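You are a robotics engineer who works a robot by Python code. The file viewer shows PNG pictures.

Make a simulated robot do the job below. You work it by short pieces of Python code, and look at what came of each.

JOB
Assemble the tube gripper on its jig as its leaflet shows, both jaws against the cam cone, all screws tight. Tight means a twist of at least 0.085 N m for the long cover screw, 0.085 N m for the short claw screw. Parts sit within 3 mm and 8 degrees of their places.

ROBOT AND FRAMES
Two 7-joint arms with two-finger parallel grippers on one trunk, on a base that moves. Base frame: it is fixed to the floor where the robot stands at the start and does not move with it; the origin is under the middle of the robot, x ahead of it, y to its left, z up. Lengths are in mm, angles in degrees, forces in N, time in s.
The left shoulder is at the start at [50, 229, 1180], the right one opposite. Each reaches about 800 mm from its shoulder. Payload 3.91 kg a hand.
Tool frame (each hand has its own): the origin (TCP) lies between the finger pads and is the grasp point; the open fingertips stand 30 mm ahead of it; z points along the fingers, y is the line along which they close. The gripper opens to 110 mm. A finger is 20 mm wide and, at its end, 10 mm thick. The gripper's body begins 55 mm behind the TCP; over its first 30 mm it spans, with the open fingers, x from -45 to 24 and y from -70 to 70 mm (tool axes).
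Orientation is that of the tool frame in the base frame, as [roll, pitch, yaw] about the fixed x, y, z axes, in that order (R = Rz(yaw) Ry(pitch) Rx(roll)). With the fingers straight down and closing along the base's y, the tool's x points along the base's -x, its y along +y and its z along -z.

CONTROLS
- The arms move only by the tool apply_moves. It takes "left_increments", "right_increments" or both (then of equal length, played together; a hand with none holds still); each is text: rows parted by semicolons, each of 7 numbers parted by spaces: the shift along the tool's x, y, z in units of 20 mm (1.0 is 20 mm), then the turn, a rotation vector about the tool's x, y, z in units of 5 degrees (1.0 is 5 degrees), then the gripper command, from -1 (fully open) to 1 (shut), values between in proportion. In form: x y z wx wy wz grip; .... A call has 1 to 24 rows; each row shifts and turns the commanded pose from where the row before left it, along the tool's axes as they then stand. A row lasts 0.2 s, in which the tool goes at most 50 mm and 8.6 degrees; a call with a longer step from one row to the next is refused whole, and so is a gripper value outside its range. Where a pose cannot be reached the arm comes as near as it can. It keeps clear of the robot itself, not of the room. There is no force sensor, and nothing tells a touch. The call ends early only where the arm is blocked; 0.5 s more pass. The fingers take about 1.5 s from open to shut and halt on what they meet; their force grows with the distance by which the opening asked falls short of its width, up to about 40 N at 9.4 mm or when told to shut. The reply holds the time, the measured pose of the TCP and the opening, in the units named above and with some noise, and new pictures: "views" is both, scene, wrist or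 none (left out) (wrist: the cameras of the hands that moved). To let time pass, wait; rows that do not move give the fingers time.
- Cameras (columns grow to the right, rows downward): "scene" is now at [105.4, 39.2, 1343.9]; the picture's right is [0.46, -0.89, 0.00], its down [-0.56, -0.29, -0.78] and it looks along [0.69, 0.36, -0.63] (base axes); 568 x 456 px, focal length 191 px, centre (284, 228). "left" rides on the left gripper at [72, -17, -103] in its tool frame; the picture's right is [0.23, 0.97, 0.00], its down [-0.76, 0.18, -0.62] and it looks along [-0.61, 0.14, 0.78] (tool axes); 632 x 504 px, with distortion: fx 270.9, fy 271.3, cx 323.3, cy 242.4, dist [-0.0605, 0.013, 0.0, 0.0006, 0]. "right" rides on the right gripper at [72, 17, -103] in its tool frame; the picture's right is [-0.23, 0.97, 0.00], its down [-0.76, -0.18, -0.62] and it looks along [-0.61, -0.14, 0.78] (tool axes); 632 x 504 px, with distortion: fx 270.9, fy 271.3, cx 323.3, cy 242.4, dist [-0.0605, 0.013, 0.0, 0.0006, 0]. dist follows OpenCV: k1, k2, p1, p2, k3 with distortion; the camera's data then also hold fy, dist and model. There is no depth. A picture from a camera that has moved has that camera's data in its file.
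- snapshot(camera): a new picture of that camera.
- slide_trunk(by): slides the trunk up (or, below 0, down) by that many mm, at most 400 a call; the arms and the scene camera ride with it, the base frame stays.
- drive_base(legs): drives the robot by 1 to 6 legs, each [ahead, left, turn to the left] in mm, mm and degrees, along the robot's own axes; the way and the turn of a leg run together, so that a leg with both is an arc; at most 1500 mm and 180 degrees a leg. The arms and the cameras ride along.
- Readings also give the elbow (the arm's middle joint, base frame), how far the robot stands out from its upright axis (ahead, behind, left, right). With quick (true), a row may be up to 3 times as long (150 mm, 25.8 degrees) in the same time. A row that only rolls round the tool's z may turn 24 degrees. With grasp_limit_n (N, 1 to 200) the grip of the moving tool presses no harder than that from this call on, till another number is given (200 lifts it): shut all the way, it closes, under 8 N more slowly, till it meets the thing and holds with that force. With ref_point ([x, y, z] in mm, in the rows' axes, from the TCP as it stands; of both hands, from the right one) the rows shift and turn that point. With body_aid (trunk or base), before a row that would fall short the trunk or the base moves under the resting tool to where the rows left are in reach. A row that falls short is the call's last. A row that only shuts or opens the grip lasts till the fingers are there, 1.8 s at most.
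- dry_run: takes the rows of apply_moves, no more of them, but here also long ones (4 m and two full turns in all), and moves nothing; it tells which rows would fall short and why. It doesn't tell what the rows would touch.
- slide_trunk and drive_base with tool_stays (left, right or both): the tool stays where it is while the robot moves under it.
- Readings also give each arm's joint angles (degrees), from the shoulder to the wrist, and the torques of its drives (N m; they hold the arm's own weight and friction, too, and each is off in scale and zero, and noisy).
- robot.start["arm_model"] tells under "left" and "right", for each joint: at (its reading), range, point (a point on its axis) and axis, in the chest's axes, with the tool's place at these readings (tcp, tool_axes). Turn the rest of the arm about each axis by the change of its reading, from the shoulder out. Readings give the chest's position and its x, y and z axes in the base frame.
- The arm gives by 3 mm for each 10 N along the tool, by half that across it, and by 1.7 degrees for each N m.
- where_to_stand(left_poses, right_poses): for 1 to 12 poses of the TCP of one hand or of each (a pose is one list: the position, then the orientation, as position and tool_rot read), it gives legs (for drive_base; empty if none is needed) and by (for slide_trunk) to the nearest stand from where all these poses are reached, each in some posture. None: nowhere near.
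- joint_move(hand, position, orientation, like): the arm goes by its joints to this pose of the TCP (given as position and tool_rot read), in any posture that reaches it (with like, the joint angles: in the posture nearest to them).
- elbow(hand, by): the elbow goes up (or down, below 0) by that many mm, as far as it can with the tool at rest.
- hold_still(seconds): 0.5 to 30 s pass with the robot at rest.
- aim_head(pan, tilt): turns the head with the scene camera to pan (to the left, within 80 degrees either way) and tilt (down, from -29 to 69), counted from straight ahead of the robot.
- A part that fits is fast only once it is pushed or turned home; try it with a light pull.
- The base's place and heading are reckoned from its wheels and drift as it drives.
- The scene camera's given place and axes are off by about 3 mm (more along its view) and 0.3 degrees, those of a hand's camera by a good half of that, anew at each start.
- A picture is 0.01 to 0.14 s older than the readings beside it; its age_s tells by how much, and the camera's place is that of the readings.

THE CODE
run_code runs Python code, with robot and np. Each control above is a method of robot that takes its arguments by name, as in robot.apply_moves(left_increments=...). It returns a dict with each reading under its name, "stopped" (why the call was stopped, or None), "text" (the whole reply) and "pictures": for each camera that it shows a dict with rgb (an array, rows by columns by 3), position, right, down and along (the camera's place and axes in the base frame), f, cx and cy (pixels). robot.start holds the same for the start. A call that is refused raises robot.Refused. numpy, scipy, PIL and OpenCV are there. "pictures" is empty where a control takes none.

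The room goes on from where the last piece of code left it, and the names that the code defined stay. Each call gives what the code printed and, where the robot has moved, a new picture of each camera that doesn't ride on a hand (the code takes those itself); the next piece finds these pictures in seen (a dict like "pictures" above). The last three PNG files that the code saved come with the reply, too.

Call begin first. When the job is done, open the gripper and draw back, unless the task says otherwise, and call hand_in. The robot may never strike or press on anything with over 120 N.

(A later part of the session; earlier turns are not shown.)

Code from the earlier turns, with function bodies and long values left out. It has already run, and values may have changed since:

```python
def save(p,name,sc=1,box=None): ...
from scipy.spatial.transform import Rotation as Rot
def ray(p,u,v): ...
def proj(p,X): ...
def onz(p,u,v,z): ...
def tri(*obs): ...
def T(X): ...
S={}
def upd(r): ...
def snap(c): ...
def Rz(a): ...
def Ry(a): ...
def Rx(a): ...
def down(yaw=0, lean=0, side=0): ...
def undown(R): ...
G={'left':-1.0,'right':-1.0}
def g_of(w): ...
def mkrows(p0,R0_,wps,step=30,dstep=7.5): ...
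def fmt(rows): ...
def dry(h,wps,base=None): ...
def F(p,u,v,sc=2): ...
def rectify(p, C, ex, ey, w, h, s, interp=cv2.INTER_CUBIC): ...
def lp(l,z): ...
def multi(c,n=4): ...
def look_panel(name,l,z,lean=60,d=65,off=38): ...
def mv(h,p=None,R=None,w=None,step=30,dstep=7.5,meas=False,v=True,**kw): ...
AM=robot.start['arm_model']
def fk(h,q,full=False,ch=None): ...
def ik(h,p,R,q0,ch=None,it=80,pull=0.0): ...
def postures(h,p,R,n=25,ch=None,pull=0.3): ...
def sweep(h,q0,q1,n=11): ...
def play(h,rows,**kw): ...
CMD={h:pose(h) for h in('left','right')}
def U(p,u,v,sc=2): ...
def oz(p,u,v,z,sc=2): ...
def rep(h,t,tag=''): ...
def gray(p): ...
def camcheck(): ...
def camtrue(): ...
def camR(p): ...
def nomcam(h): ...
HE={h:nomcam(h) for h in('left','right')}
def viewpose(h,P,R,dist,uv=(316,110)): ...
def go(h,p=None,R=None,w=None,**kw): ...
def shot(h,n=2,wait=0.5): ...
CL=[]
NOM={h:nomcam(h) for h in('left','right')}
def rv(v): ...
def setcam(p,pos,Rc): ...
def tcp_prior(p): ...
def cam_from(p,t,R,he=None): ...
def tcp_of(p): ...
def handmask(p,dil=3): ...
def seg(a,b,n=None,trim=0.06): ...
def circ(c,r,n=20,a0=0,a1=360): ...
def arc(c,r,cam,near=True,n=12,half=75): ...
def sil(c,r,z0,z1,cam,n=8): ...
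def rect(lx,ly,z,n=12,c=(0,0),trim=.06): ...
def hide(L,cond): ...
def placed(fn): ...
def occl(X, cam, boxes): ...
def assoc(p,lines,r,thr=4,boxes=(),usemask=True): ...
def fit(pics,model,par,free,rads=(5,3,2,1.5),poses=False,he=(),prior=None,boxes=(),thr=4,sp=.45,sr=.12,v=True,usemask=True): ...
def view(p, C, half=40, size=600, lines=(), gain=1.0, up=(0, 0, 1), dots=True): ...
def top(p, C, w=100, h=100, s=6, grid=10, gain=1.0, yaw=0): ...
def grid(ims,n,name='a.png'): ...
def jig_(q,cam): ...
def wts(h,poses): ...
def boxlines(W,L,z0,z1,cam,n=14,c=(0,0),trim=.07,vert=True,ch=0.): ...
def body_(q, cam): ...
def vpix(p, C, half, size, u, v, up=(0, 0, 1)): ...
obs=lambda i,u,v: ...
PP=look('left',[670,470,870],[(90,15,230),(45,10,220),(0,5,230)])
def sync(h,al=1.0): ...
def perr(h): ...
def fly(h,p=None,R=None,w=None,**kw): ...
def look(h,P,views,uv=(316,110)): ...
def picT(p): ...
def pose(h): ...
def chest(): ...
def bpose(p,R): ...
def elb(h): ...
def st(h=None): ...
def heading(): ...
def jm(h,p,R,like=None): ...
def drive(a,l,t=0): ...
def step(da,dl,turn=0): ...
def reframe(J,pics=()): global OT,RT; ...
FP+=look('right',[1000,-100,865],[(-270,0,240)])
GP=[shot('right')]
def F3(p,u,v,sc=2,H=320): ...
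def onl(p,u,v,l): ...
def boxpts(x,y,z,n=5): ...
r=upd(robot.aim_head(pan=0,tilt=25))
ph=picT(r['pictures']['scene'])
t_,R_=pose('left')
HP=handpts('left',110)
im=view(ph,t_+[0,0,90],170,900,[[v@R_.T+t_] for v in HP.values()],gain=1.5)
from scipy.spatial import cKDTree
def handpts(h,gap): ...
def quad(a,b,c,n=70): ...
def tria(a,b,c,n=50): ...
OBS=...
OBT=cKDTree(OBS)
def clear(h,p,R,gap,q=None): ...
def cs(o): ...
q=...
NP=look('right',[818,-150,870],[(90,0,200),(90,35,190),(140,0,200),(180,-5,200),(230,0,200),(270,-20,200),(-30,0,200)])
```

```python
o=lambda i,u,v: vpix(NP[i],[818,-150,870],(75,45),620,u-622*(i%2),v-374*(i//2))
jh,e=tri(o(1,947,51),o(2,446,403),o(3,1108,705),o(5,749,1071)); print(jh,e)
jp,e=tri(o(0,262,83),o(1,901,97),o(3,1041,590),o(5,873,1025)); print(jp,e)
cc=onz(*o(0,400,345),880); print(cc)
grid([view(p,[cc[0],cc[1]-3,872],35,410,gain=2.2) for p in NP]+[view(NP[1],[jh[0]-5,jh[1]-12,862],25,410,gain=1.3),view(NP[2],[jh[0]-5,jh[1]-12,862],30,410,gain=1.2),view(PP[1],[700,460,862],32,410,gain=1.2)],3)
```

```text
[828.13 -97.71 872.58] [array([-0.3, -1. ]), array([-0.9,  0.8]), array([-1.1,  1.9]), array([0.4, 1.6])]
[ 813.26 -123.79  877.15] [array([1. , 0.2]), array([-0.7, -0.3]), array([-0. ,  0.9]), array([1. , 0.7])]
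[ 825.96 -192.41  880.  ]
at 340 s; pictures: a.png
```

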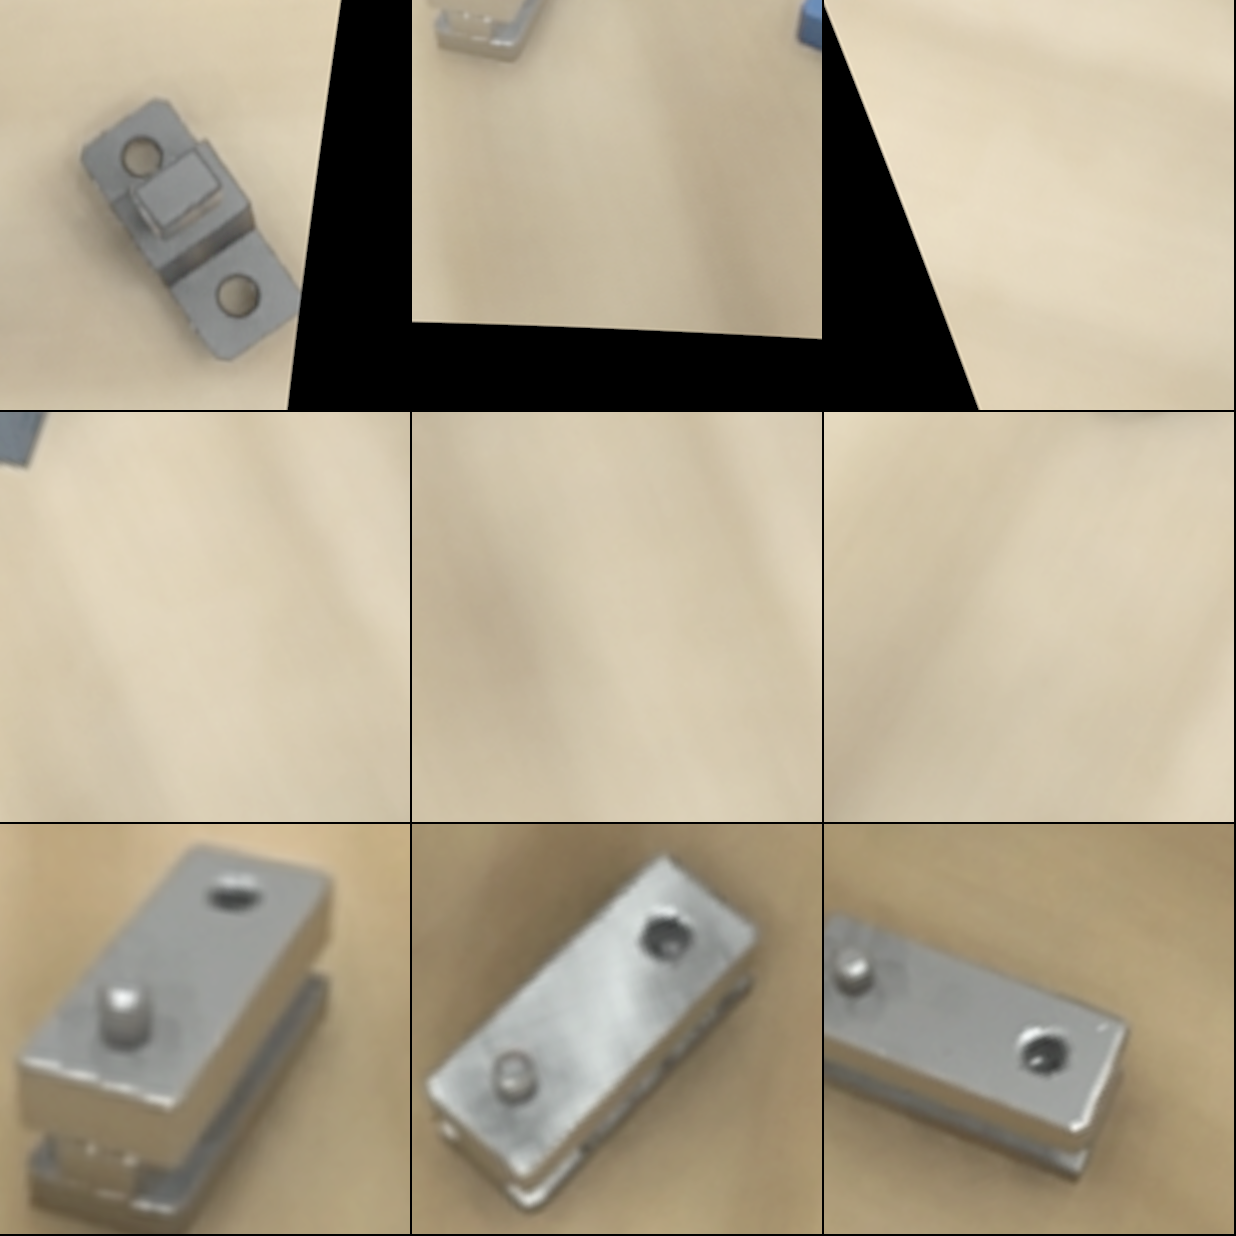

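```python
for p in NP: print(p['tcp'][0],undown(p['tcp'][1]),p['q'],p['position'])
grid([p['rgb'][:330] for p in NP],2)
```

```text
[ 821.   -120.82  960.  ] [90.14 -0.   -0.1 ] [84.5, 134.1, -94.3, 135.4, -93.2, 81.7, 151.4] [ 804.92 -193.25 1065.9 ]
[ 821.08 -169.74  956.  ] [89.94 35.2  -0.2 ] [55.9, 146.8, -106.5, 120.3, -27.7, 42.0, 76.8] [ 803.24 -290.1  1000.89]
[ 796.52 -130.82  961.5 ] [139.94   0.3    0.3 ] [14.0, 145.5, -73.4, 139.6, -65.7, 25.2, 88.6] [ 841.53 -191.05 1066.34]
[ 798.31 -172.84  960.8 ] [-129.86   -0.1     0.  ] [37.0, 146.2, -87.2, 137.2, -76.7, 39.7, -4.0] [ 857.47 -128.64 1066.77]
[ 816.02 -211.    942.5 ] [-90.06 -20.    -0.2 ] [43.6, 146.0, -104.3, 122.0, -35.6, 35.1, -97.1] [ 832.92 -177.92 1066.5 ]
[ 841.78 -166.58  960.5 ] [-30.06  -0.1    0.1 ] [26.2, 141.4, -80.2, 128.6, -64.4, 35.8, -111.2] [ 787.47 -115.86 1065.57]
at 340 s; pictures: a.png
```

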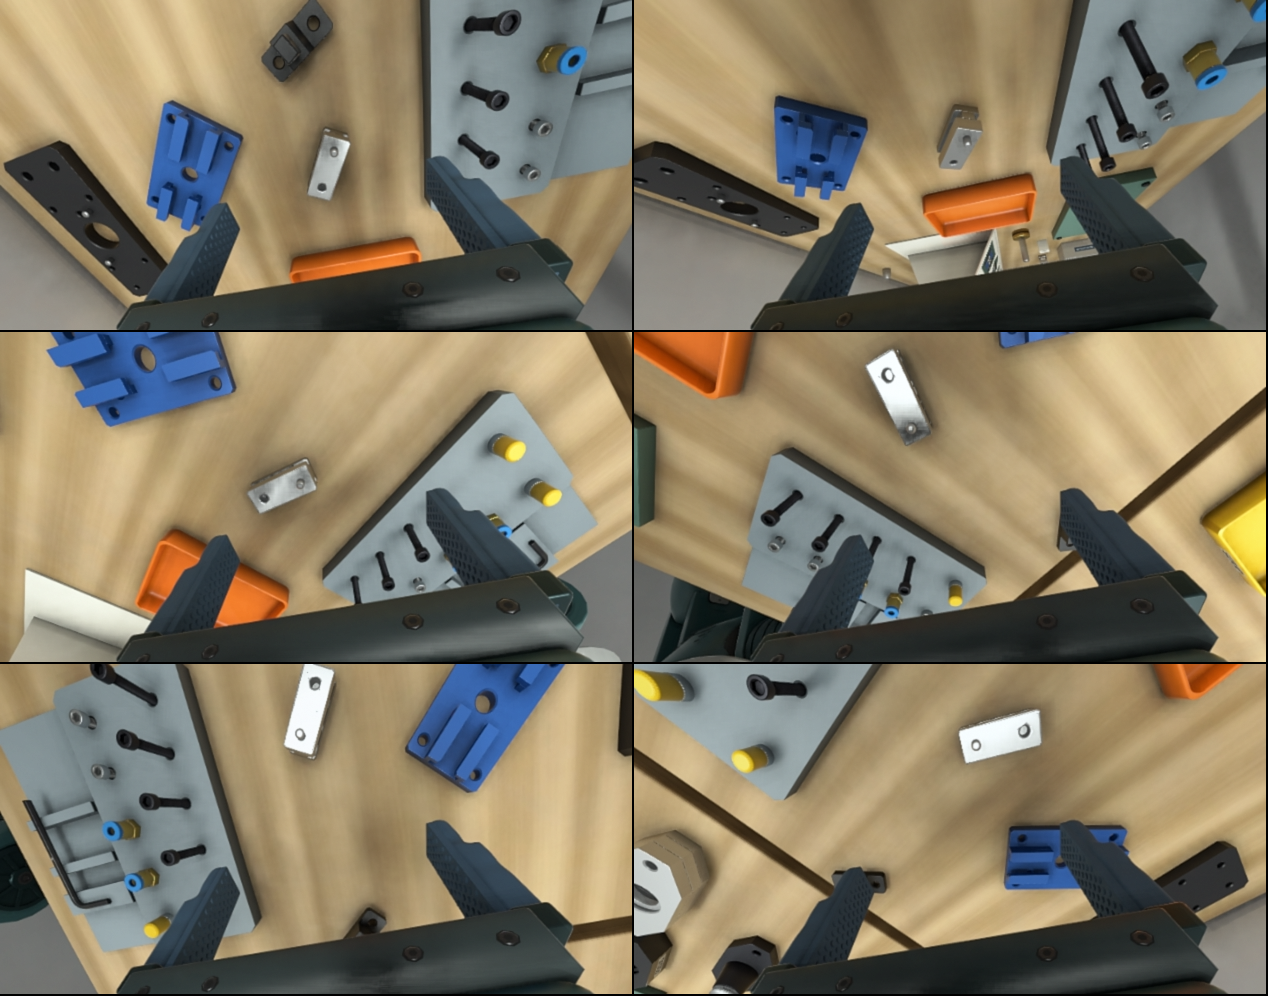

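```python
go('right',[860,-170,1040],step=10); st('right')
go('right',[940,-180,1050],down(-50,0),step=15); st('right')
pa=shot('right'); cam_from(pa,*tcp_prior(pa))
save(pa['rgb'][:330],'a.png',2)
```

```text
right [ 858.22 -169.81 1040.4 ] [-30.06  -0.1    0.2 ] gap 110.3 q [44.9, 146.8, -72.2, 124.6, -62.9, 62.3, -112.7] elb [ 631. -321. 1365.]
right [ 937.95 -178.73 1052.2 ] [-49.76  -0.1   -0.3 ] gap 110.3 q [41.7, 136.2, -68.0, 106.0, -60.6, 68.6, -99.1] elb [ 690. -310. 1342.]
at 344 s; pictures: scene, a.png
```

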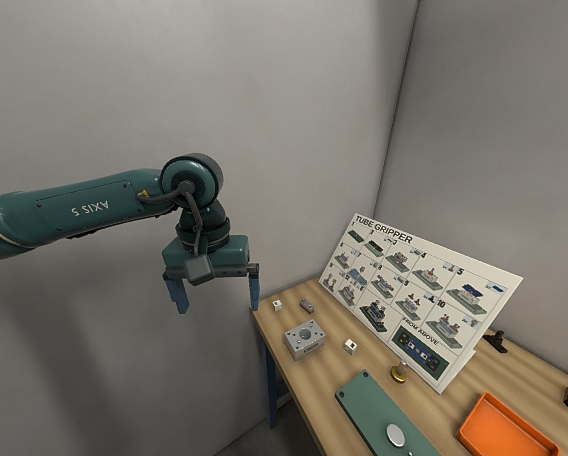

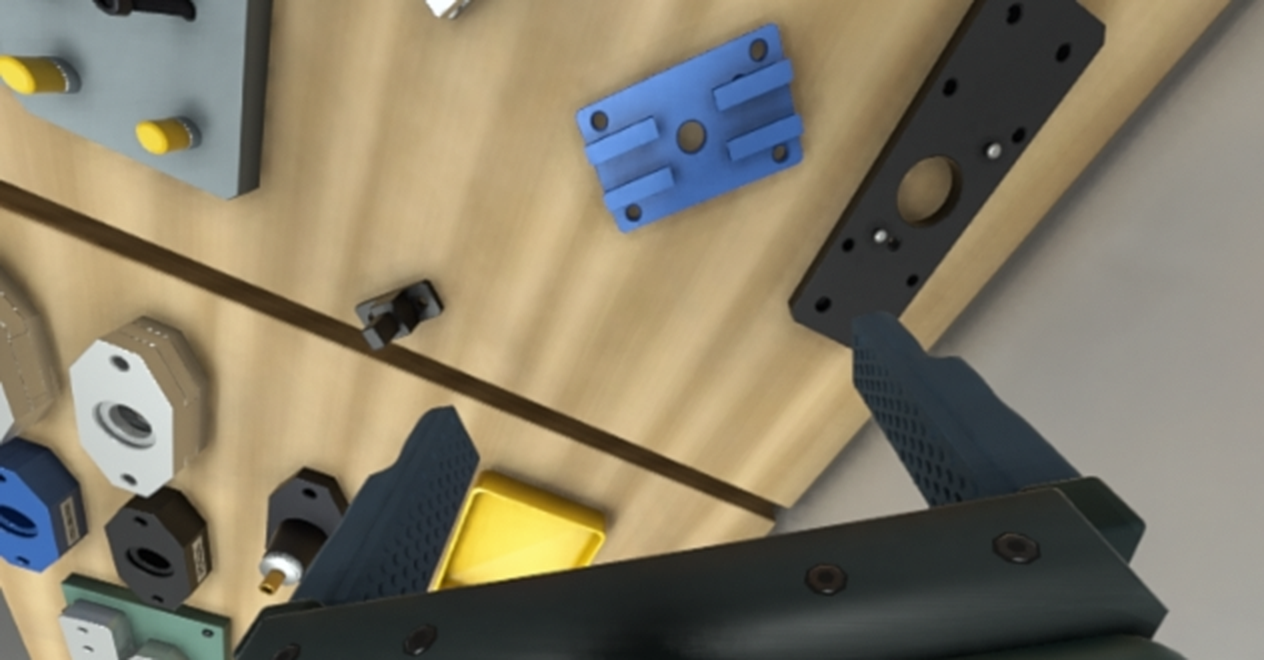

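```python
def jpath(h,p1,R1,n=None):
    p0,R0_=CMD[h]; q=np.array(S[h+'_joint angles'],float); rg=np.array(AM[h]['range']); r_=Rot.from_matrix(R0_.T@R1).as_rotvec()
    n=n or int(1+max(np.linalg.norm(p1-p0)/40,np.linalg.norm(r_)/.25)); out=[]
    for s in np.linspace(0,1,n+1)[1:]:
        q,e=ik(h,p0+(p1-p0)*s,R0_@Rot.from_rotvec(r_*s).as_matrix(),q,it=12); out.append((q,e,np.minimum(q-rg[:,0],rg[:,1]-q)))
    return out
def go(h,p=None,R=None,w=None,marg=4,**kw):
    p_=CMD[h][0] if p is None else np.array(p,float); R_=CMD[h][1] if R is None else R
    if np.linalg.norm(p_-CMD[h][0])>12 or np.abs(R_-CMD[h][1]).max()>.05:
        rows=mkrows(*CMD[h],[(p_,R_,G[h])],step=60,dstep=20)
        tx=robot.dry_run(**{h+'_increments':fmt(rows)})['text']
        if 'every row is in reach' not in tx: raise Exception(tx)
        jp=jpath(h,p_,R_); m=np.array([o[2] for o in jp]); q=np.array(S[h+'_joint angles']); rg=np.array(AM[h]['range']); m0=np.minimum(q-rg[:,0],rg[:,1]-q)
        if (m<np.minimum(marg,m0-1)).any(): raise Exception('near joint limit: %s'%np.round(jp[int(m.min(1).argmin())][0]))
    kw.setdefault('v',False)
    if not mv(h,p_,R_,w,**kw): raise Exception('move ended short')
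def elbow(h,by):
    r=upd(robot.elbow(hand=h,by=by)); sync(h); st(h)
fly('right',[960,-120,1080],down(-20,0)); elbow('right',-150)
KP=look('right',[1069.5,118,875],[(20,12,260),(0,8,230)])
print(cs(clear('right',*CMD['right'],110,S['right_joint angles'])))
grid([view(p,[1069.5,118,872],38,500,gain=2.2) for p in KP+[GP[2],FP[1]]],2); st('right')
```

```text
right [ 959.58 -120.81 1079.  ] [-20.16   0.1    0.2 ] gap 110.3 q [94.7, 114.7, -76.6, 102.4, -88.1, 107.5, -112.0] elb [ 753. -322. 1176.]
fing 117/30/115 body 84/7/197 neck 68/24/255 cam 11/94/223 wrist 58/12/276 fore 56/22/272 upper 201/187/250
right [1077.8   118.03  994.9 ] [-0.36  7.8   0.  ] gap 110.3 q [81.9, 70.7, -78.4, 66.1, -100.5, 88.1, -124.5] elb [ 867. -115. 1171.]
at 354 s; pictures: scene, a.png
```

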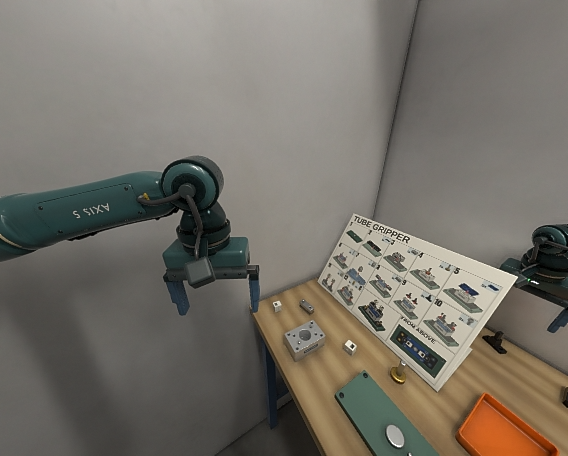

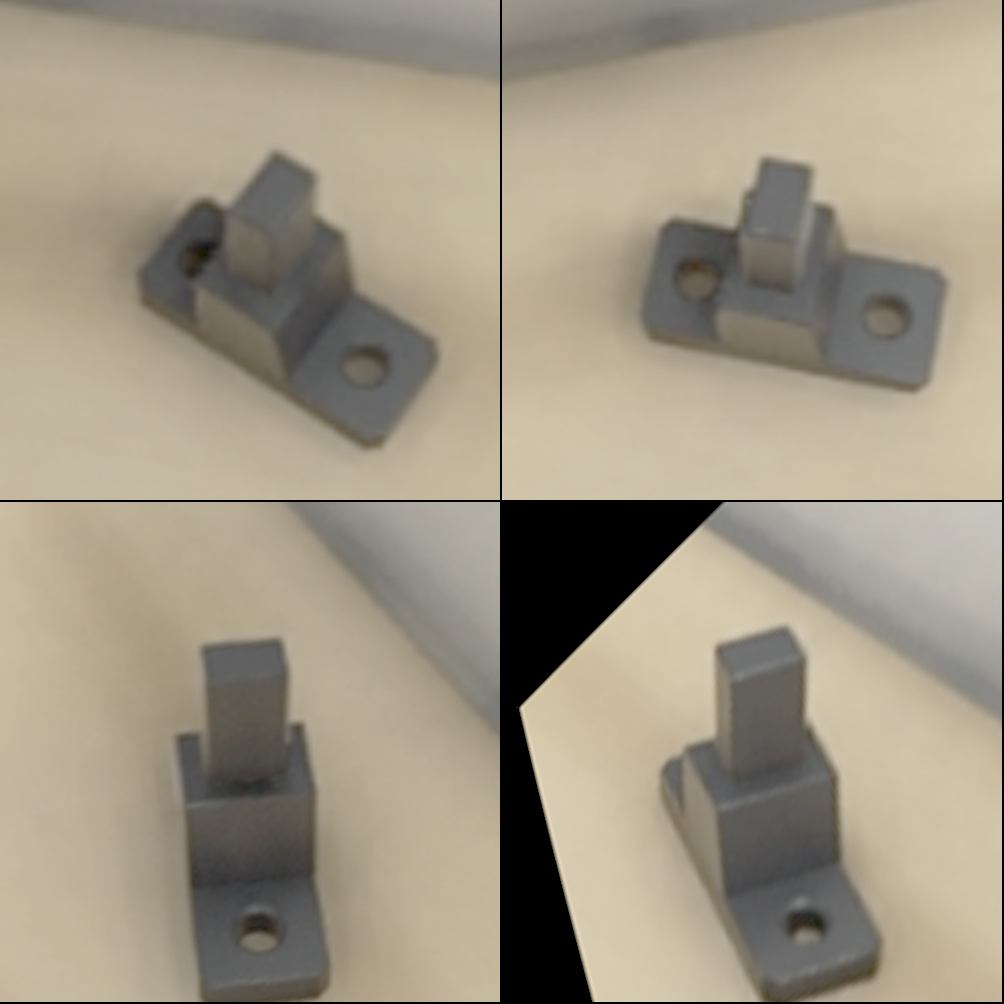

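```python
pn=snap('scene'); r=upd(robot.aim_head(pan=-45,tilt=35)); pn2=picT(r['pictures']['scene'])
grid([view(p,[880,200,950],230,620,[[OBS[:10000].reshape(100,100,3)[[0,-1],::4].reshape(-1,3),OBS[:10000].reshape(100,100,3)[::4,[0,-1]].reshape(-1,3)]]) for p in (ph,pn)],2)
save(KP[0]['rgb'][:330],'b.png',1.5)
```

```text
at 355 s; pictures: scene, a.png, b.png
```

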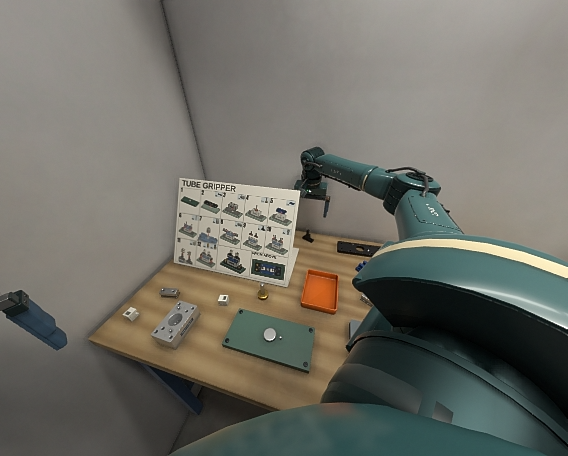

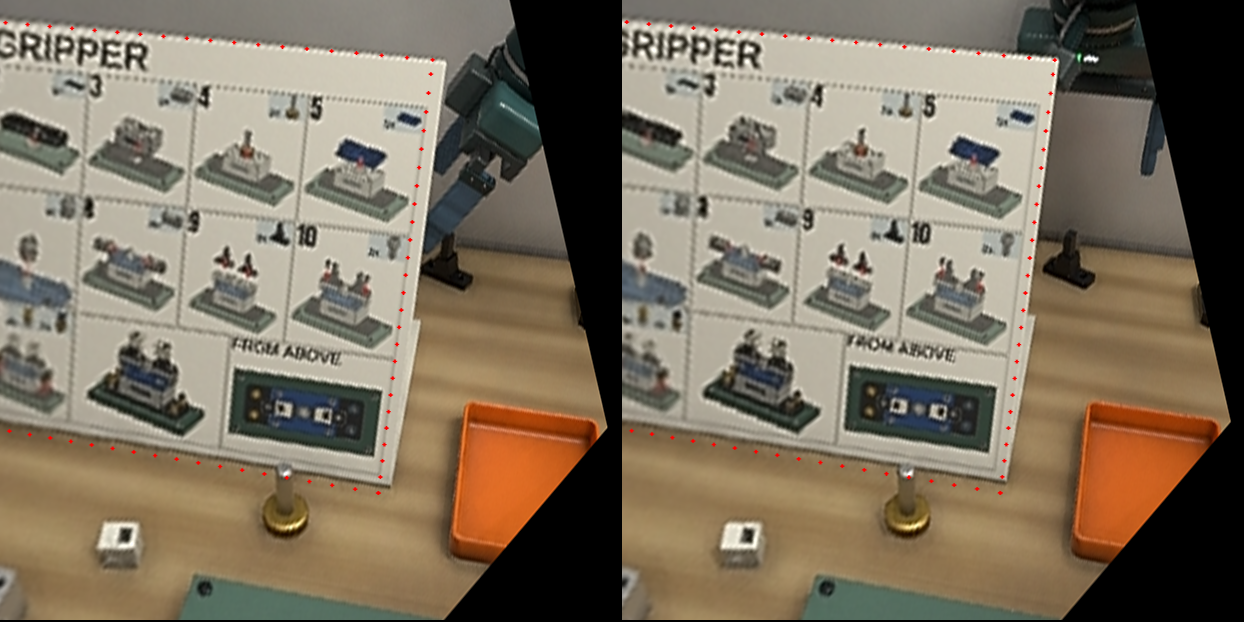

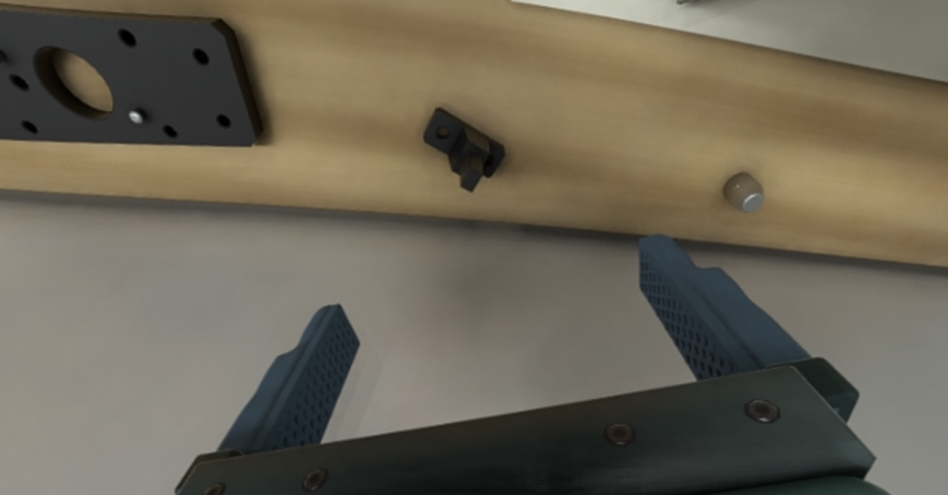

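```python
def surf(x,y,z,d=5):
    ax=[np.linspace(a,b,max(2,int(np.ceil(abs(b-a)/d))+1)) for a,b in(x,y,z)]
    g=np.array(np.meshgrid(*ax)).reshape(3,-1).T; lo=np.array([x[0],y[0],z[0]]);hi=np.array([x[1],y[1],z[1]]); return g[((g==lo)|(g==hi)).any(1)]
_HP={}
def handpts(h,gap):
    key=(h,round(gap))
    if key not in _HP:
        g=gap/2; P={}
        P['fing']=np.vstack([surf((-10,10),(k*g,k*(g+10)),(8,30),4) for k in(-1,1)]+[surf((-10,10),(k*g,k*(g+15)),(-55,8),5) for k in(-1,1)])
        P['body']=surf((-45,24),(-55,55),(-108,-55),9)
        a=np.linspace(0,2*np.pi,20,endpoint=False)
        P['neck']=np.vstack([np.stack([38*np.cos(a),38*np.sin(a),0*a+z],1) for z in(-115,-125,-135,-145,-155)])
        c,Rc=NOM[h]; P['cam']=np.vstack([surf((-19,19),(-19,19),(-34,3),8)@Rc.T+c,seg(c,[30,0,-135],8),seg(c+[20,0,-25],[45,0,-190],10)])
        _HP[key]=P
    return _HP[key]
def obox(a,l,da,dl,top_,yaw=0,z0=850): return (np.array([a,l,(z0+top_)/2]),Rz(yaw),np.array([da/2,dl/2,(top_-z0)/2]))
OB=dict(jig=obox(650,138,95,209,868.5),boss=obox(650,130,30,46,874.5),body=obox(615.5,373.5,58,96,896,88),piston=obox(755,192,40,40,918),
 pad1=obox(610,505,40,40,880),pad2=obox(720,293,40,40,880),jaw1=obox(705,462,35,60,880),tray=obox(815,35,135,105,872),rack=obox(700,-155,95,195,900),screws=obox(722,-140,25,140,930),keyst=obox(610,-155,90,195,880),
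 jaw2=obox(821,-111,22,52,879,-30),cover=obox(930,-130,105,105,875),plate=obox(1050,-93,62,172,872),claw1=obox(850,-272,55,55,897),claw2=obox(1069,118,22,52,897),cone=obox(1074,301,18,18,875),
 other=obox(820,-460,560,260,935),rods=obox(820,-900,560,640,1130),table=obox(826,-300,596,1750,850,z0=740),backwall=obox(1322,0,400,4000,3000,z0=0),leftwall=obox(500,778,3000,400,3000,z0=0))
OBS=np.vstack([quad((800,128,850),(800,565,850),(957,128,1120),100)]+[tria((812,l,850),(987,l,850),(926,l,1060)) for l in(211,219,470)]); OBT=cKDTree(OBS)
def sdbox(X,b):
    d=np.abs((X-b[0])@b[1])-b[2]; return np.linalg.norm(np.maximum(d,0),axis=1)+np.minimum(d.max(1),0)
def armpts(h,q):
    pts=fk(h,q,True)[2]; return [('fore',seg(pts[3],pts[5],16,0),46),('wrist',pts[5:6],56),('upper',seg(pts[1],pts[3],10,0),68)]
def clear(h,p,R,gap,q=None,skip=(),oth=None):
    grp=[(k,v@R.T+p,0) for k,v in handpts(h,gap).items()]+(armpts(h,q) if q is not None else []); out=[]
    for k,X,r in grp:
        c=X.mean(0); rad=np.linalg.norm(X-c,axis=1).max()+r
        for n_,b in OB.items():
            if n_ in skip and k=='fing': continue
            if sdbox(c[None],b)[0]-rad<40: out.append((sdbox(X,b).min()-r,k,n_))
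        if OBT.query(c)[0]-rad<40: out.append((OBT.query(X)[0].min()-r,k,'leaflet'))
        if oth is not None:
            for T_,r2 in oth: out.append((T_.query(X[::3])[0].min()-r-r2,k,'other arm'))
    return sorted(out)+[(99,'','')]*3
def otherarm(h):
    o='left' if h=='right' else 'right'; p,R=CMD[o]
    return [(cKDTree(np.vstack(list(handpts(o,S[o+'_finger_gap']).values()))@R.T+p),0)]+[(cKDTree(X),r) for k,X,r in armpts(o,S[o+'_joint angles'])]
def cs(o,n=3): return ', '.join('%s-%s %.0f'%(b,c,a) for a,b,c in o[:n])
def go(h,p=None,R=None,w=None,marg=4,cl=12,skip=(),**kw):
    p_=CMD[h][0] if p is None else np.array(p,float); R_=CMD[h][1] if R is None else R
    if np.linalg.norm(p_-CMD[h][0])>12 or np.abs(R_-CMD[h][1]).max()>.05:
        rows=mkrows(*CMD[h],[(p_,R_,G[h])],step=60,dstep=20)
        tx=robot.dry_run(**{h+'_increments':fmt(rows)})['text']
        if 'every row is in reach' not in tx: raise Exception(tx)
        p0,R0_=CMD[h]; r_=Rot.from_matrix(R0_.T@R_).as_rotvec(); n=int(1+max(np.linalg.norm(p_-p0)/20,np.linalg.norm(r_)/.15))
        jp=jpath(h,p_,R_,n); m=np.array([o[2] for o in jp]); q=np.array(S[h+'_joint angles']); rg=np.array(AM[h]['range']); m0=np.minimum(q-rg[:,0],rg[:,1]-q)
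        if (m<np.minimum(marg,m0-1)).any(): raise Exception('near joint limit: %s'%np.round(jp[int(m.min(1).argmin())][0]))
        gap=max(S[h+'_finger_gap'],w or 0); oth=otherarm(h); c0={(b,c):a for a,b,c in clear(h,p0,R0_,gap,q,skip,oth)[::-1]}
        for i,o in enumerate(jp):
            s=(i+1)/n; c=[x for x in clear(h,p0+(p_-p0)*s,R0_@Rot.from_rotvec(r_*s).as_matrix(),gap,o[0],skip,oth) if x[0]<min(cl,c0.get(x[1:],99)-1)]
            if c: raise Exception('too close at %.2f of the way: %s'%(s,cs(c)))
    kw.setdefault('v',False)
    if not mv(h,p_,R_,w,**kw): raise Exception('move ended short')
def fly(h,p=None,R=None,w=None,**kw):
    p=CMD[h][0].copy() if p is None else np.array(p,float); R=CMD[h][1].copy() if R is None else R
    go(h,p,R,w,**kw); e,a=perr(h)
    if np.linalg.norm(e)>2.5 or np.linalg.norm(a)>.5:
        upd(robot.hold_still(seconds=0.5)); sync(h); mv(h,p,R,v=False)
    else: sync(h,.35)
def claw_(q,cam):  # origin on its underside, midway between the holes; y along it
    hb=q['hb']; L=rect(q['W'],q['L'],hb,8,trim=.12); 
    L=[L[0],L[2]]+[seg((s*q['W']/2,k*10,hb),(s*q['W']/2,k*(q['L']/2-2),hb),5) for s in(-1,1) for k in(-1,1)]
    vis=[cam[1]<-30,cam[0]>15,cam[1]>30,cam[0]<-15]; L+=[hide(l,not v) for l,v in zip(rect(q['W'],q['L'],0,8,trim=.12),vis)]
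    L+=[circ((0,s*q['hy'],hb),q['rh'],10) for s in(-1,1)]
    blk=[(np.array([0,q['my'],(hb+q['hm'])/2]),np.eye(3),(q['W']/2-.3,q['ml']/2-.3,(q['hm']-hb)/2-.3)),(np.array([0,q['py'],(q['H']+q['hm'])/2]),np.eye(3),(q['pw']/2-.3,q['pl']/2-.3,(q['H']-q['hm'])/2-.3))]
    L+=rect(q['W'],q['ml'],q['hm'],6,(0,q['my']),.12)+rect(q['pw'],q['pl'],q['H'],5,(0,q['py']),.15)+boxlines(q['pw'],q['pl'],q['hm'],q['H'],cam,5,(0,q['py']))[8:]
    for l in L: l[occl(np.nan_to_num(l),cam,blk)]=np.nan
    return L
clawm=placed(claw_)
o=lambda i,u,v: vpix((KP+[GP[2],FP[1]])[i],[1069.5,118,872],38,500,u-502*(i%2),v-502*(i//2))
h1,e=tri(o(0,365,366),o(1,886,317),o(2,260,927),o(3,805,922)); print(h1,e)
h2=onz(*o(1,698,279),h1[2]); print(h2)
print(tri(o(0,272,195),o(1,780,197),o(2,243,655),o(3,760,652)))
CLAW=dict(x=(h1+h2)[0]/2,y=(h1+h2)[1]/2,z=850.,yaw=np.degrees(np.arctan2(*(h2-h1)[1::-1]))-90,W=20,L=48,hb=5,hy=15,rh=3.6,my=1,ml=16,hm=24,H=46,pw=12,pl=8,py=2)
CLAW2=fit(KP+[GP[2],FP[1]],clawm,CLAW,'x y yaw W L hb hy rh my ml hm H pw pl py',rads=(3,2,1.5),poses=True,thr=2,prior=dict(hb=2,my=2,py=2))
grid([view(p,[1069.5,118,872],38,400,[clawm(CLAW2,p['position'])],gain=2.2) for p in KP+[GP[2]]],3)
```

```text
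[1059.4    98.    857.17] [array([ 0.2, -0.1]), array([-0.2,  0.7]), array([-0.3, -0.7]), array([ 0.6, -0.8])]
[1071.77  126.33  857.17]
(array([1066.71,  114.46,  898.26]), [array([0.1, 0.1]), array([-0.3,  0.2]), array([-0.5, -0.8]), array([ 1.1, -0.7])])
x=1065.69(0.30) y=111.69(0.30) yaw=-24.57(0.21) W=19.62(0.11) L=47.60(0.19) hb=6.61(0.23) hy=15.58(0.14) rh=3.68(0.10) my=1.54(0.18) ml=17.57(0.31) hm=24.53(0.37) H=47.56(0.26) pw=11.25(0.14) pl=7.40(0.16) py=3.24(0.15) | n [113, 112, 87, 96] med px [0.19 0.14 0.17 0.17]
at 355 s; pictures: a.png
```

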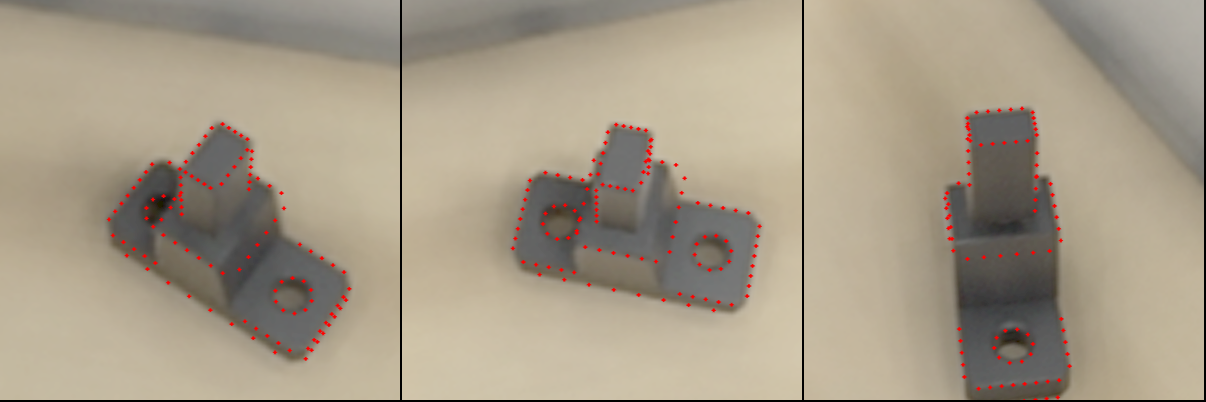

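```python
def claw_(q,cam):  # origin on its underside at the middle; +y: the post's (inner) side
    hb=q['hb']; L=rect(q['W'],q['L'],hb,8,trim=.15)
    L=[L[0],L[2]]+[seg((s*q['W']/2,k*11,hb),(s*q['W']/2,k*(q['L']/2-2),hb),5) for s in(-1,1) for k in(-1,1)]
    vis=[cam[1]<-30,cam[0]>15,cam[1]>30,cam[0]<-15]; L+=[hide(l,not v) for l,v in zip(rect(q['W'],q['L'],0,8,trim=.15),vis)]
    L+=[circ((0,q['h1'],hb),q['rh'],10),circ((0,-q['h2'],hb),q['rh'],10)]
    blk=[(np.array([0,q['my'],(hb+q['hm'])/2]),np.eye(3),(q['W']/2-.3,q['ml']/2-.3,(q['hm']-hb)/2-.3)),(np.array([0,q['py'],(q['H']+q['hm'])/2]),np.eye(3),(q['pw']/2-.3,q['pl']/2-.3,(q['H']-q['hm'])/2-.3))]
    L+=rect(q['W'],q['ml'],q['hm'],6,(0,q['my']),.12)+rect(q['pw'],q['pl'],q['H'],5,(0,q['py']),.15)+boxlines(q['pw'],q['pl'],q['hm'],q['H'],cam,5,(0,q['py']))[8:]
    for l in L: l[occl(np.nan_to_num(l),cam,blk)]=np.nan
    return L
clawm=placed(claw_)
CLAW2.update(h1=15.5,h2=15.,my=3.2,ml=13.,hm=26.)
CLAW2=fit(KP+[GP[2],FP[1]],clawm,CLAW2,'x y yaw W L hb h1 h2 rh my ml hm H pw pl py',rads=(2,1.5,1.5),poses=True,thr=2,prior=dict(hb=2,my=2,py=2))
grid([view(p,[1069.5,118,872],38,400,[clawm(CLAW2,p['position'])],gain=2.2) for p in KP+[GP[2]]],3)
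fly('right',[1078,60,985],step=10,cl=5); fly('right',[950,-120,1060],down(0,0),step=15)
def jcheck(h,q1,n=14):
    q0=np.array(S[h+'_joint angles']); oth=otherarm(h); worst=[]
    for s in np.linspace(0,1,n):
        q=q0*(1-s)+np.array(q1)*s; p,R=fk(h,q); worst.append((clear(h,p,R,S[h+'_finger_gap'],q,(),oth)[0],p.round()))
    print('worst',min(worst,key=lambda w:w[0][0]),'lowest',min(w[1][2] for w in worst))
fly('right',[900,-80,1130],down(0,0)); st('right')
q1,e=ik('right',np.array([900,-80,1130.]),down(60,10),[90,110,-80,105,90,-100,0]); print(q1,e); jcheck('right',q1)
```

```text
x=1065.67(0.30) y=111.68(0.30) yaw=-24.52(0.20) W=19.60(0.10) L=47.64(0.19) hb=6.68(0.23) h1=16.64(0.24) h2=15.57(0.16) rh=3.56(0.09) my=3.22(0.17) ml=14.24(0.27) hm=24.69(0.32) H=47.59(0.26) pw=11.24(0.13) pl=7.40(0.16) py=3.26(0.15) | n [112, 116, 93, 102] med px [0.18 0.14 0.18 0.16]
Traceback (most recent call last):
  File "code52", line 21, in <module>
    fly('right',[900,-80,1130],down(0,0)); st('right')
    ~~~^^^^^^^^^^^^^^^^^^^^^^^^^^^^^^^^^^
  File "code51", line 59, in fly
    go(h,p,R,w,**kw); e,a=perr(h)
    ~~^^^^^^^^^^^^^^
  File "code51", line 50, in go
    if (m<np.minimum(marg,m0-1)).any(): raise Exception('near joint limit: %s'%np.round(jp[int(m.min(1).argmin())][0]))
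                                        ^^^^^^^^^^^^^^^^^^^^^^^^^^^^^^^^^^^^^^^^^^^^^^^^^^^^^^^^^^^^^^^^^^^^^^^^^^^^^^^
Exception: near joint limit: [  86.  113.  -60.  113.  -78.  114. -117.]
at 361 s; pictures: scene, a.png
```

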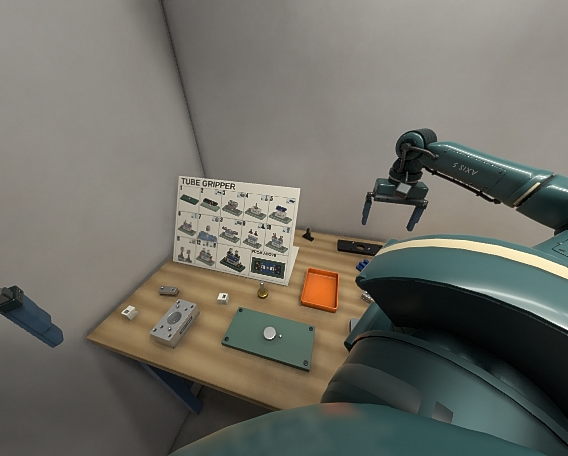

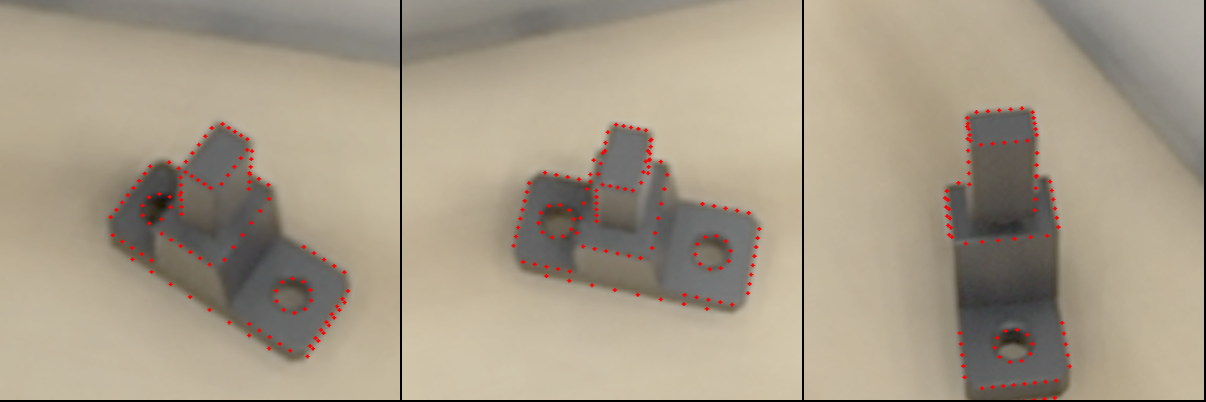

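```python
def jcheck(h,q1,n=14):
    q0=np.array(S[h+'_joint angles']); oth=otherarm(h); worst=[]
    for s in np.linspace(0,1,n):
        q=q0*(1-s)+np.array(q1)*s; p,R=fk(h,q); worst.append((clear(h,p,R,S[h+'_finger_gap'],q,(),oth)[0],p.round()))
    print('worst',min(worst,key=lambda w:w[0][0]),'lowest',min(w[1][2] for w in worst),'far',max(w[1][0] for w in worst)); return min(w[0][0] for w in worst)
fly('right',[880,-60,1060],down(0,0)); st('right')
q1,e=ik('right',np.array([880,-60,1060.]),down(60,0),[90,110,-80,105,90,-100,0]); print(q1,e); jcheck('right',q1)
```

```text
right [ 881.35  -60.3  1061.4 ] [-0.26  0.2   0.2 ] gap 110.3 q [84.6, 116.1, -71.3, 121.5, -80.8, 100.3, -113.0] elb [ 747. -324. 1193.]
[  92.85  115.03  -76.64  121.77   97.5  -104.15    7.7 ] 1.526434579679356e-08
worst ((np.float64(31.721789156033992), 'fing', 'backwall'), array([1027.,   17., 1158.])) lowest 1060.0 far 1035.0
at 362 s; pictures: scene
```

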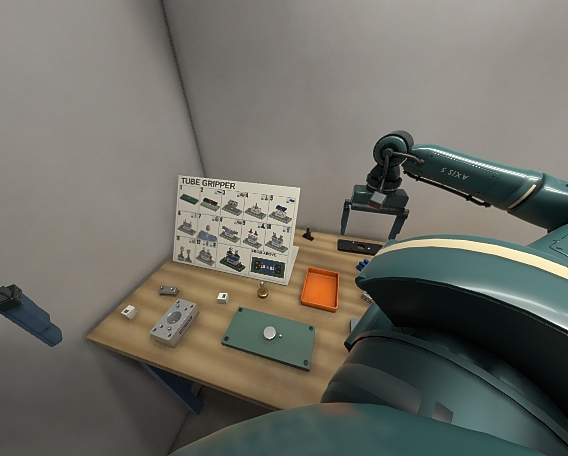

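```python
fly('right',[770,10,1060],down(0,0),w=50); st('right')
q0=S['right_joint angles']
q1,e=ik('right',np.array([770,10,1060.]),down(60,0),q0[:4]+[q0[4]+180,-q0[5],q0[6]+120]); print(q1,e)
if jcheck('right',q1)>50: jm('right',[770,10,1060],down(60,0),q1)
```

```text
Traceback (most recent call last):
  File "code54", line 2, in <module>
    fly('right',[770,10,1060],down(0,0),w=50); st('right')
    ~~~^^^^^^^^^^^^^^^^^^^^^^^^^^^^^^^^^^^^^^
  File "code51", line 59, in fly
    go(h,p,R,w,**kw); e,a=perr(h)
    ~~^^^^^^^^^^^^^^
  File "code51", line 50, in go
    if (m<np.minimum(marg,m0-1)).any(): raise Exception('near joint limit: %s'%np.round(jp[int(m.min(1).argmin())][0]))
                                        ^^^^^^^^^^^^^^^^^^^^^^^^^^^^^^^^^^^^^^^^^^^^^^^^^^^^^^^^^^^^^^^^^^^^^^^^^^^^^^^
Exception: near joint limit: [ 85. 105. -66. 141. -74. 101. -82.]
at 362 s; pictures: scene
```

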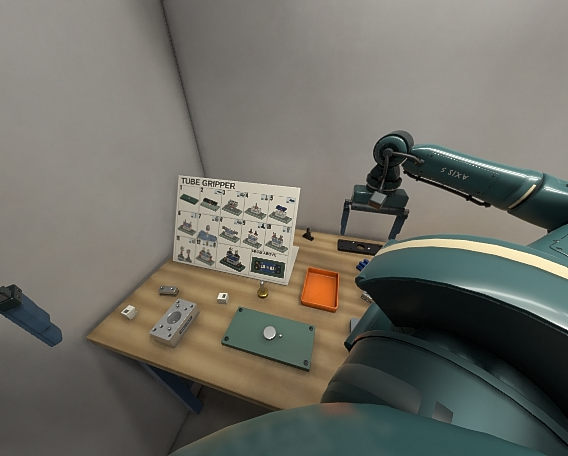

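```python
fly('right',[830,-30,1060],down(0,0),w=45); st('right')
q0=S['right_joint angles']
q1,e=ik('right',np.array([830,-30,1060.]),down(60,0),q0[:4]+[q0[4]+180,-q0[5],q0[6]+120]); print(q1,e)
if jcheck('right',q1)>50: jm('right',[830,-30,1060],down(60,0),q1)
```

```text
right [ 831.17  -30.65 1060.  ] [-0.16  0.1  -0.1 ] gap 45.3 q [83.6, 113.6, -68.7, 131.2, -77.8, 100.0, -100.6] elb [ 757. -314. 1195.]
[ 83.74 113.86 -68.66 131.51 102.37 -99.9   19.36] 1.5455116157184391e-06
worst ((np.float64(20.717852271125956), 'fing', 'leaflet'), array([ 954.,   79., 1156.])) lowest 1060.0 far 955.0
at 363 s; pictures: scene
```

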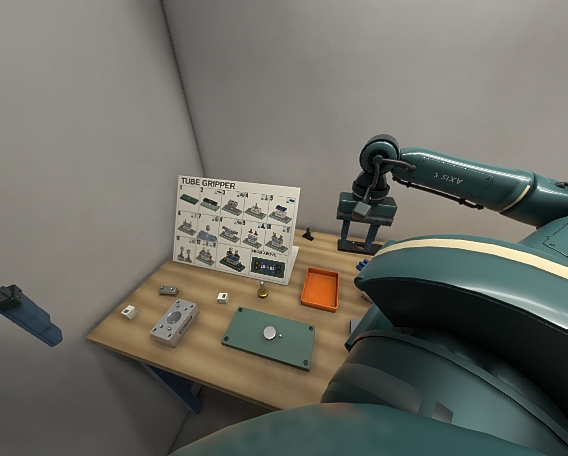

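```python
def trunk(by):
    r=upd(robot.slide_trunk(by=by))
    for h in('left','right'): CMD[h]=pose(h)
    print('chest',chest()[0],S['trunk travel left (down, up)'])
trunk(90)
t_=CMD['right'][0]; q0=S['right_joint angles']
q1,e=ik('right',t_,down(60,0),q0[:4]+[q0[4]+180,-q0[5],q0[6]+120]); print(q1,e)
if jcheck('right',q1)>50: jm('right',t_,down(60,0),q1)
trunk(-90); st()
```

```text
STOPPED: the arm was blocked (the scanner: something stands in the trunk's way); the commanded pose is now the measured one
chest [ 333.96   -7.8  1219.2 ] [-441.0, 62.0]
[  85.56  113.43  -69.75  131.42  102.18 -100.85   19.62] 3.475119626932113e-06
worst ((np.float64(50.46606686169832), 'fing', 'leaflet'), array([ 955.,   81., 1202.])) lowest 1104.0 far 956.0
STOPPED: stopped (right hand): the arm was blocked; the commanded pose is now the measured one
right [ 880.6   146.07 1170.2 ] [154.64   7.2  -75.6 ] gap 45.3 q [89.2, 114.6, -90.9, 138.0, 37.3, -21.4, -28.5] elb [ 751. -320. 1226.]
chest [ 333.69   -8.04 1135.8 ] [-354.0, 149.0]
left [ 418.52  368.82 1071.1 ] [63.04  0.4   0.3 ] gap 109.9 q [103.9, 37.0, -81.4, 115.1, -72.9, 100.6, -96.6] elb [ 135.  452. 1201.]
right [ 879.97  145.31 1080.9 ] [154.64   7.3  -75.5 ] gap 45.3 q [89.4, 114.6, -91.5, 138.0, 36.4, -21.2, -28.0] elb [ 754. -320. 1136.]
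at 371 s; pictures: scene
```

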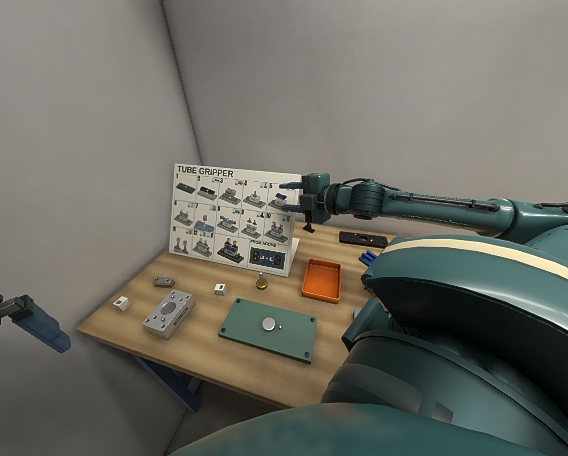

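```python
def upd(r):
    for k,v in r.items():
        if k!='pictures': S[k]=v
    if r.get('stopped'):
        for h in('left','right'): CMD[h]=pose(h)
        raise Exception('STOPPED: '+str(r['stopped']))
    return r
print(cs(clear('right',*CMD['right'],45,S['right_joint angles']),6))
print(S['text'])
pn=snap('scene'); pa=shot('right',wait=0); cam_from(pa,*tcp_prior(pa))
edge=[OBS[:10000].reshape(100,100,3)[[0,-1],::4].reshape(-1,3),OBS[:10000].reshape(100,100,3)[::4,[0,-1]].reshape(-1,3)]
save(view(pn,[880,150,1000],260,900,[edge]),'a.png'); save(pa,'b.png',1.5)
```

```text
fing-leaflet 15, body-leaflet 63, upper-other 134, upper-screws 141, fore-screws 161, upper-rack 168
time_s: 371.4
left_position: [302.0, 473.7, 1071.1]
left_tool_rot: [179.7, 0.4, -101.4]
left_finger_gap: 109.9
left_joint angles: [103.9, 37.0, -81.4, 115.1, -72.9, 100.6, -96.6]
left_joint torques: [10.69, 0.29, 6.35, -1.67, -0.15, 0.0, 0.04]
left_elbow: [6.9, 478.0, 1200.7]
right_position: [806.5, 382.2, 1080.9]
right_tool_rot: [-104.5, 7.3, -9.8]
right_finger_gap: 45.3
right_joint angles: [89.4, 114.6, -91.5, 138.0, 36.4, -21.2, -28.0]
right_joint torques: [2.54, -1.51, 4.64, -1.46, -0.42, 0.51, -0.15]
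right_elbow: [810.4, -99.8, 1135.8]
trunk travel left (down, up): [-354.0, 149.0]
robot x, y, heading: [317.3, 88.0, 75.5]
stands out: [443.0, 295.0, 461.0, 578.0]
chest position: [321.4, 87.9, 1135.8]
chest axes: [[0.2466, 0.9691, 0.0], [-0.9691, 0.2466, 0.0], [0.0, 0.0, 1.0]]
head pan, tilt: [-45.0, 35.1]
at 371 s; pictures: a.png, b.png
```

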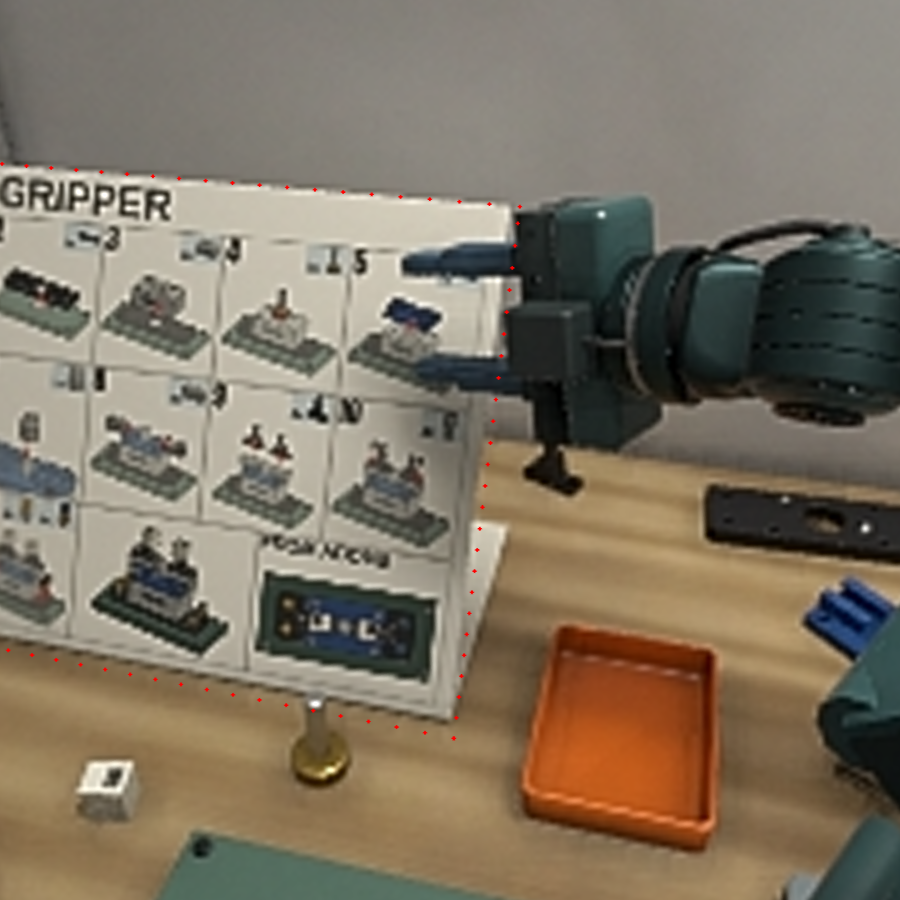

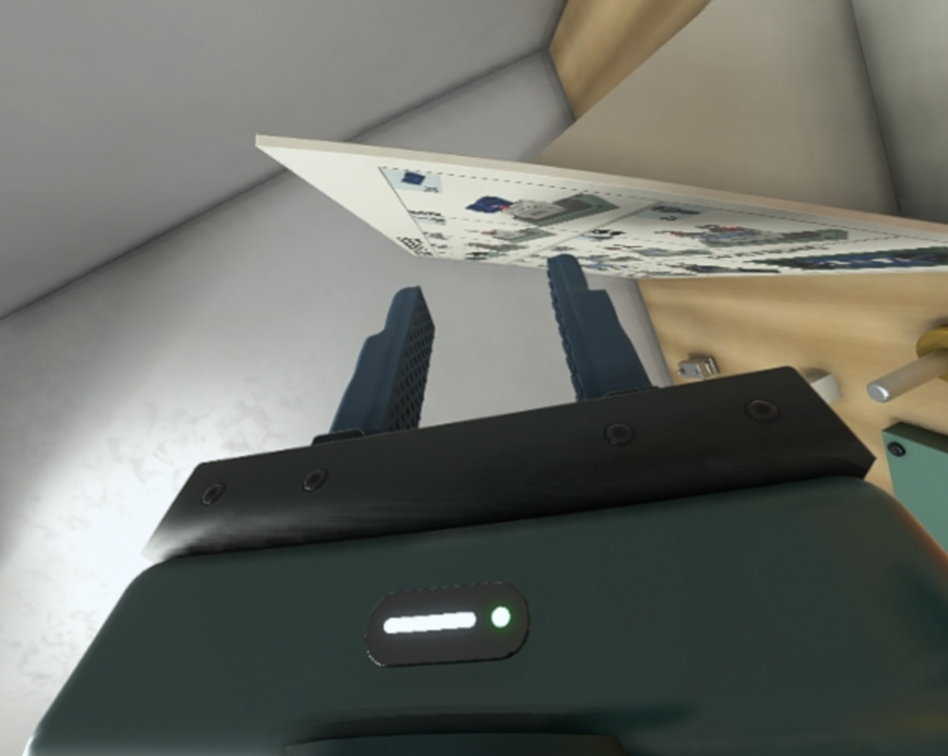

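```python
trunk(35)
p_,R_=CMD['right']; go('right',p_+[10,-30,50],step=10); st('right')
w_=CMD['right'][0]-190*CMD['right'][1][:,2]; print(w_)
q0=np.array(S['right_joint angles']); q1,e=ik('right',np.array([880,-60,1040.]),down(90,0),list(q0[:4])+[100,-95,-20]); print(q1,e)
jcheck('right',q1)
for s in np.linspace(0,1,6): p_,R_=fk('right',q0+(q1-q0)*s); print(p_,undown(R_))
```

```text
chest [ 332.81   -8.21 1166.7 ] [-389.0, 114.0]
right [ 889.91  115.03 1167.6 ] [154.54   7.3  -75.4 ] gap 45.3 q [69.2, 123.9, -66.6, 136.2, 64.9, -12.9, -44.1] elb [ 719. -339. 1230.]
[ 817.32  -53.27 1212.99]
[ 71.25 118.64 -65.74 122.11 101.58 -91.69 -24.31] 5.315520904931486e-09
worst ((np.float64(20.78833808940818), 'fing', 'leaflet'), array([ 924.,   82., 1123.])) lowest 1040.0 far 934.0
[ 889.76  114.39 1165.18] [154.5    7.11 -75.48]
[ 920.96   86.57 1128.39] [139.6   13.88 -61.64]
[ 933.41   52.11 1092.5 ] [124.05  16.73 -45.72]
[ 928.05   14.52 1062.91] [109.45  15.01 -29.21]
[ 908.41  -23.42 1044.32] [ 97.7    9.07 -13.75]
[ 880.  -60. 1040.] [90.  0. -0.]
at 374 s; pictures: scene
```

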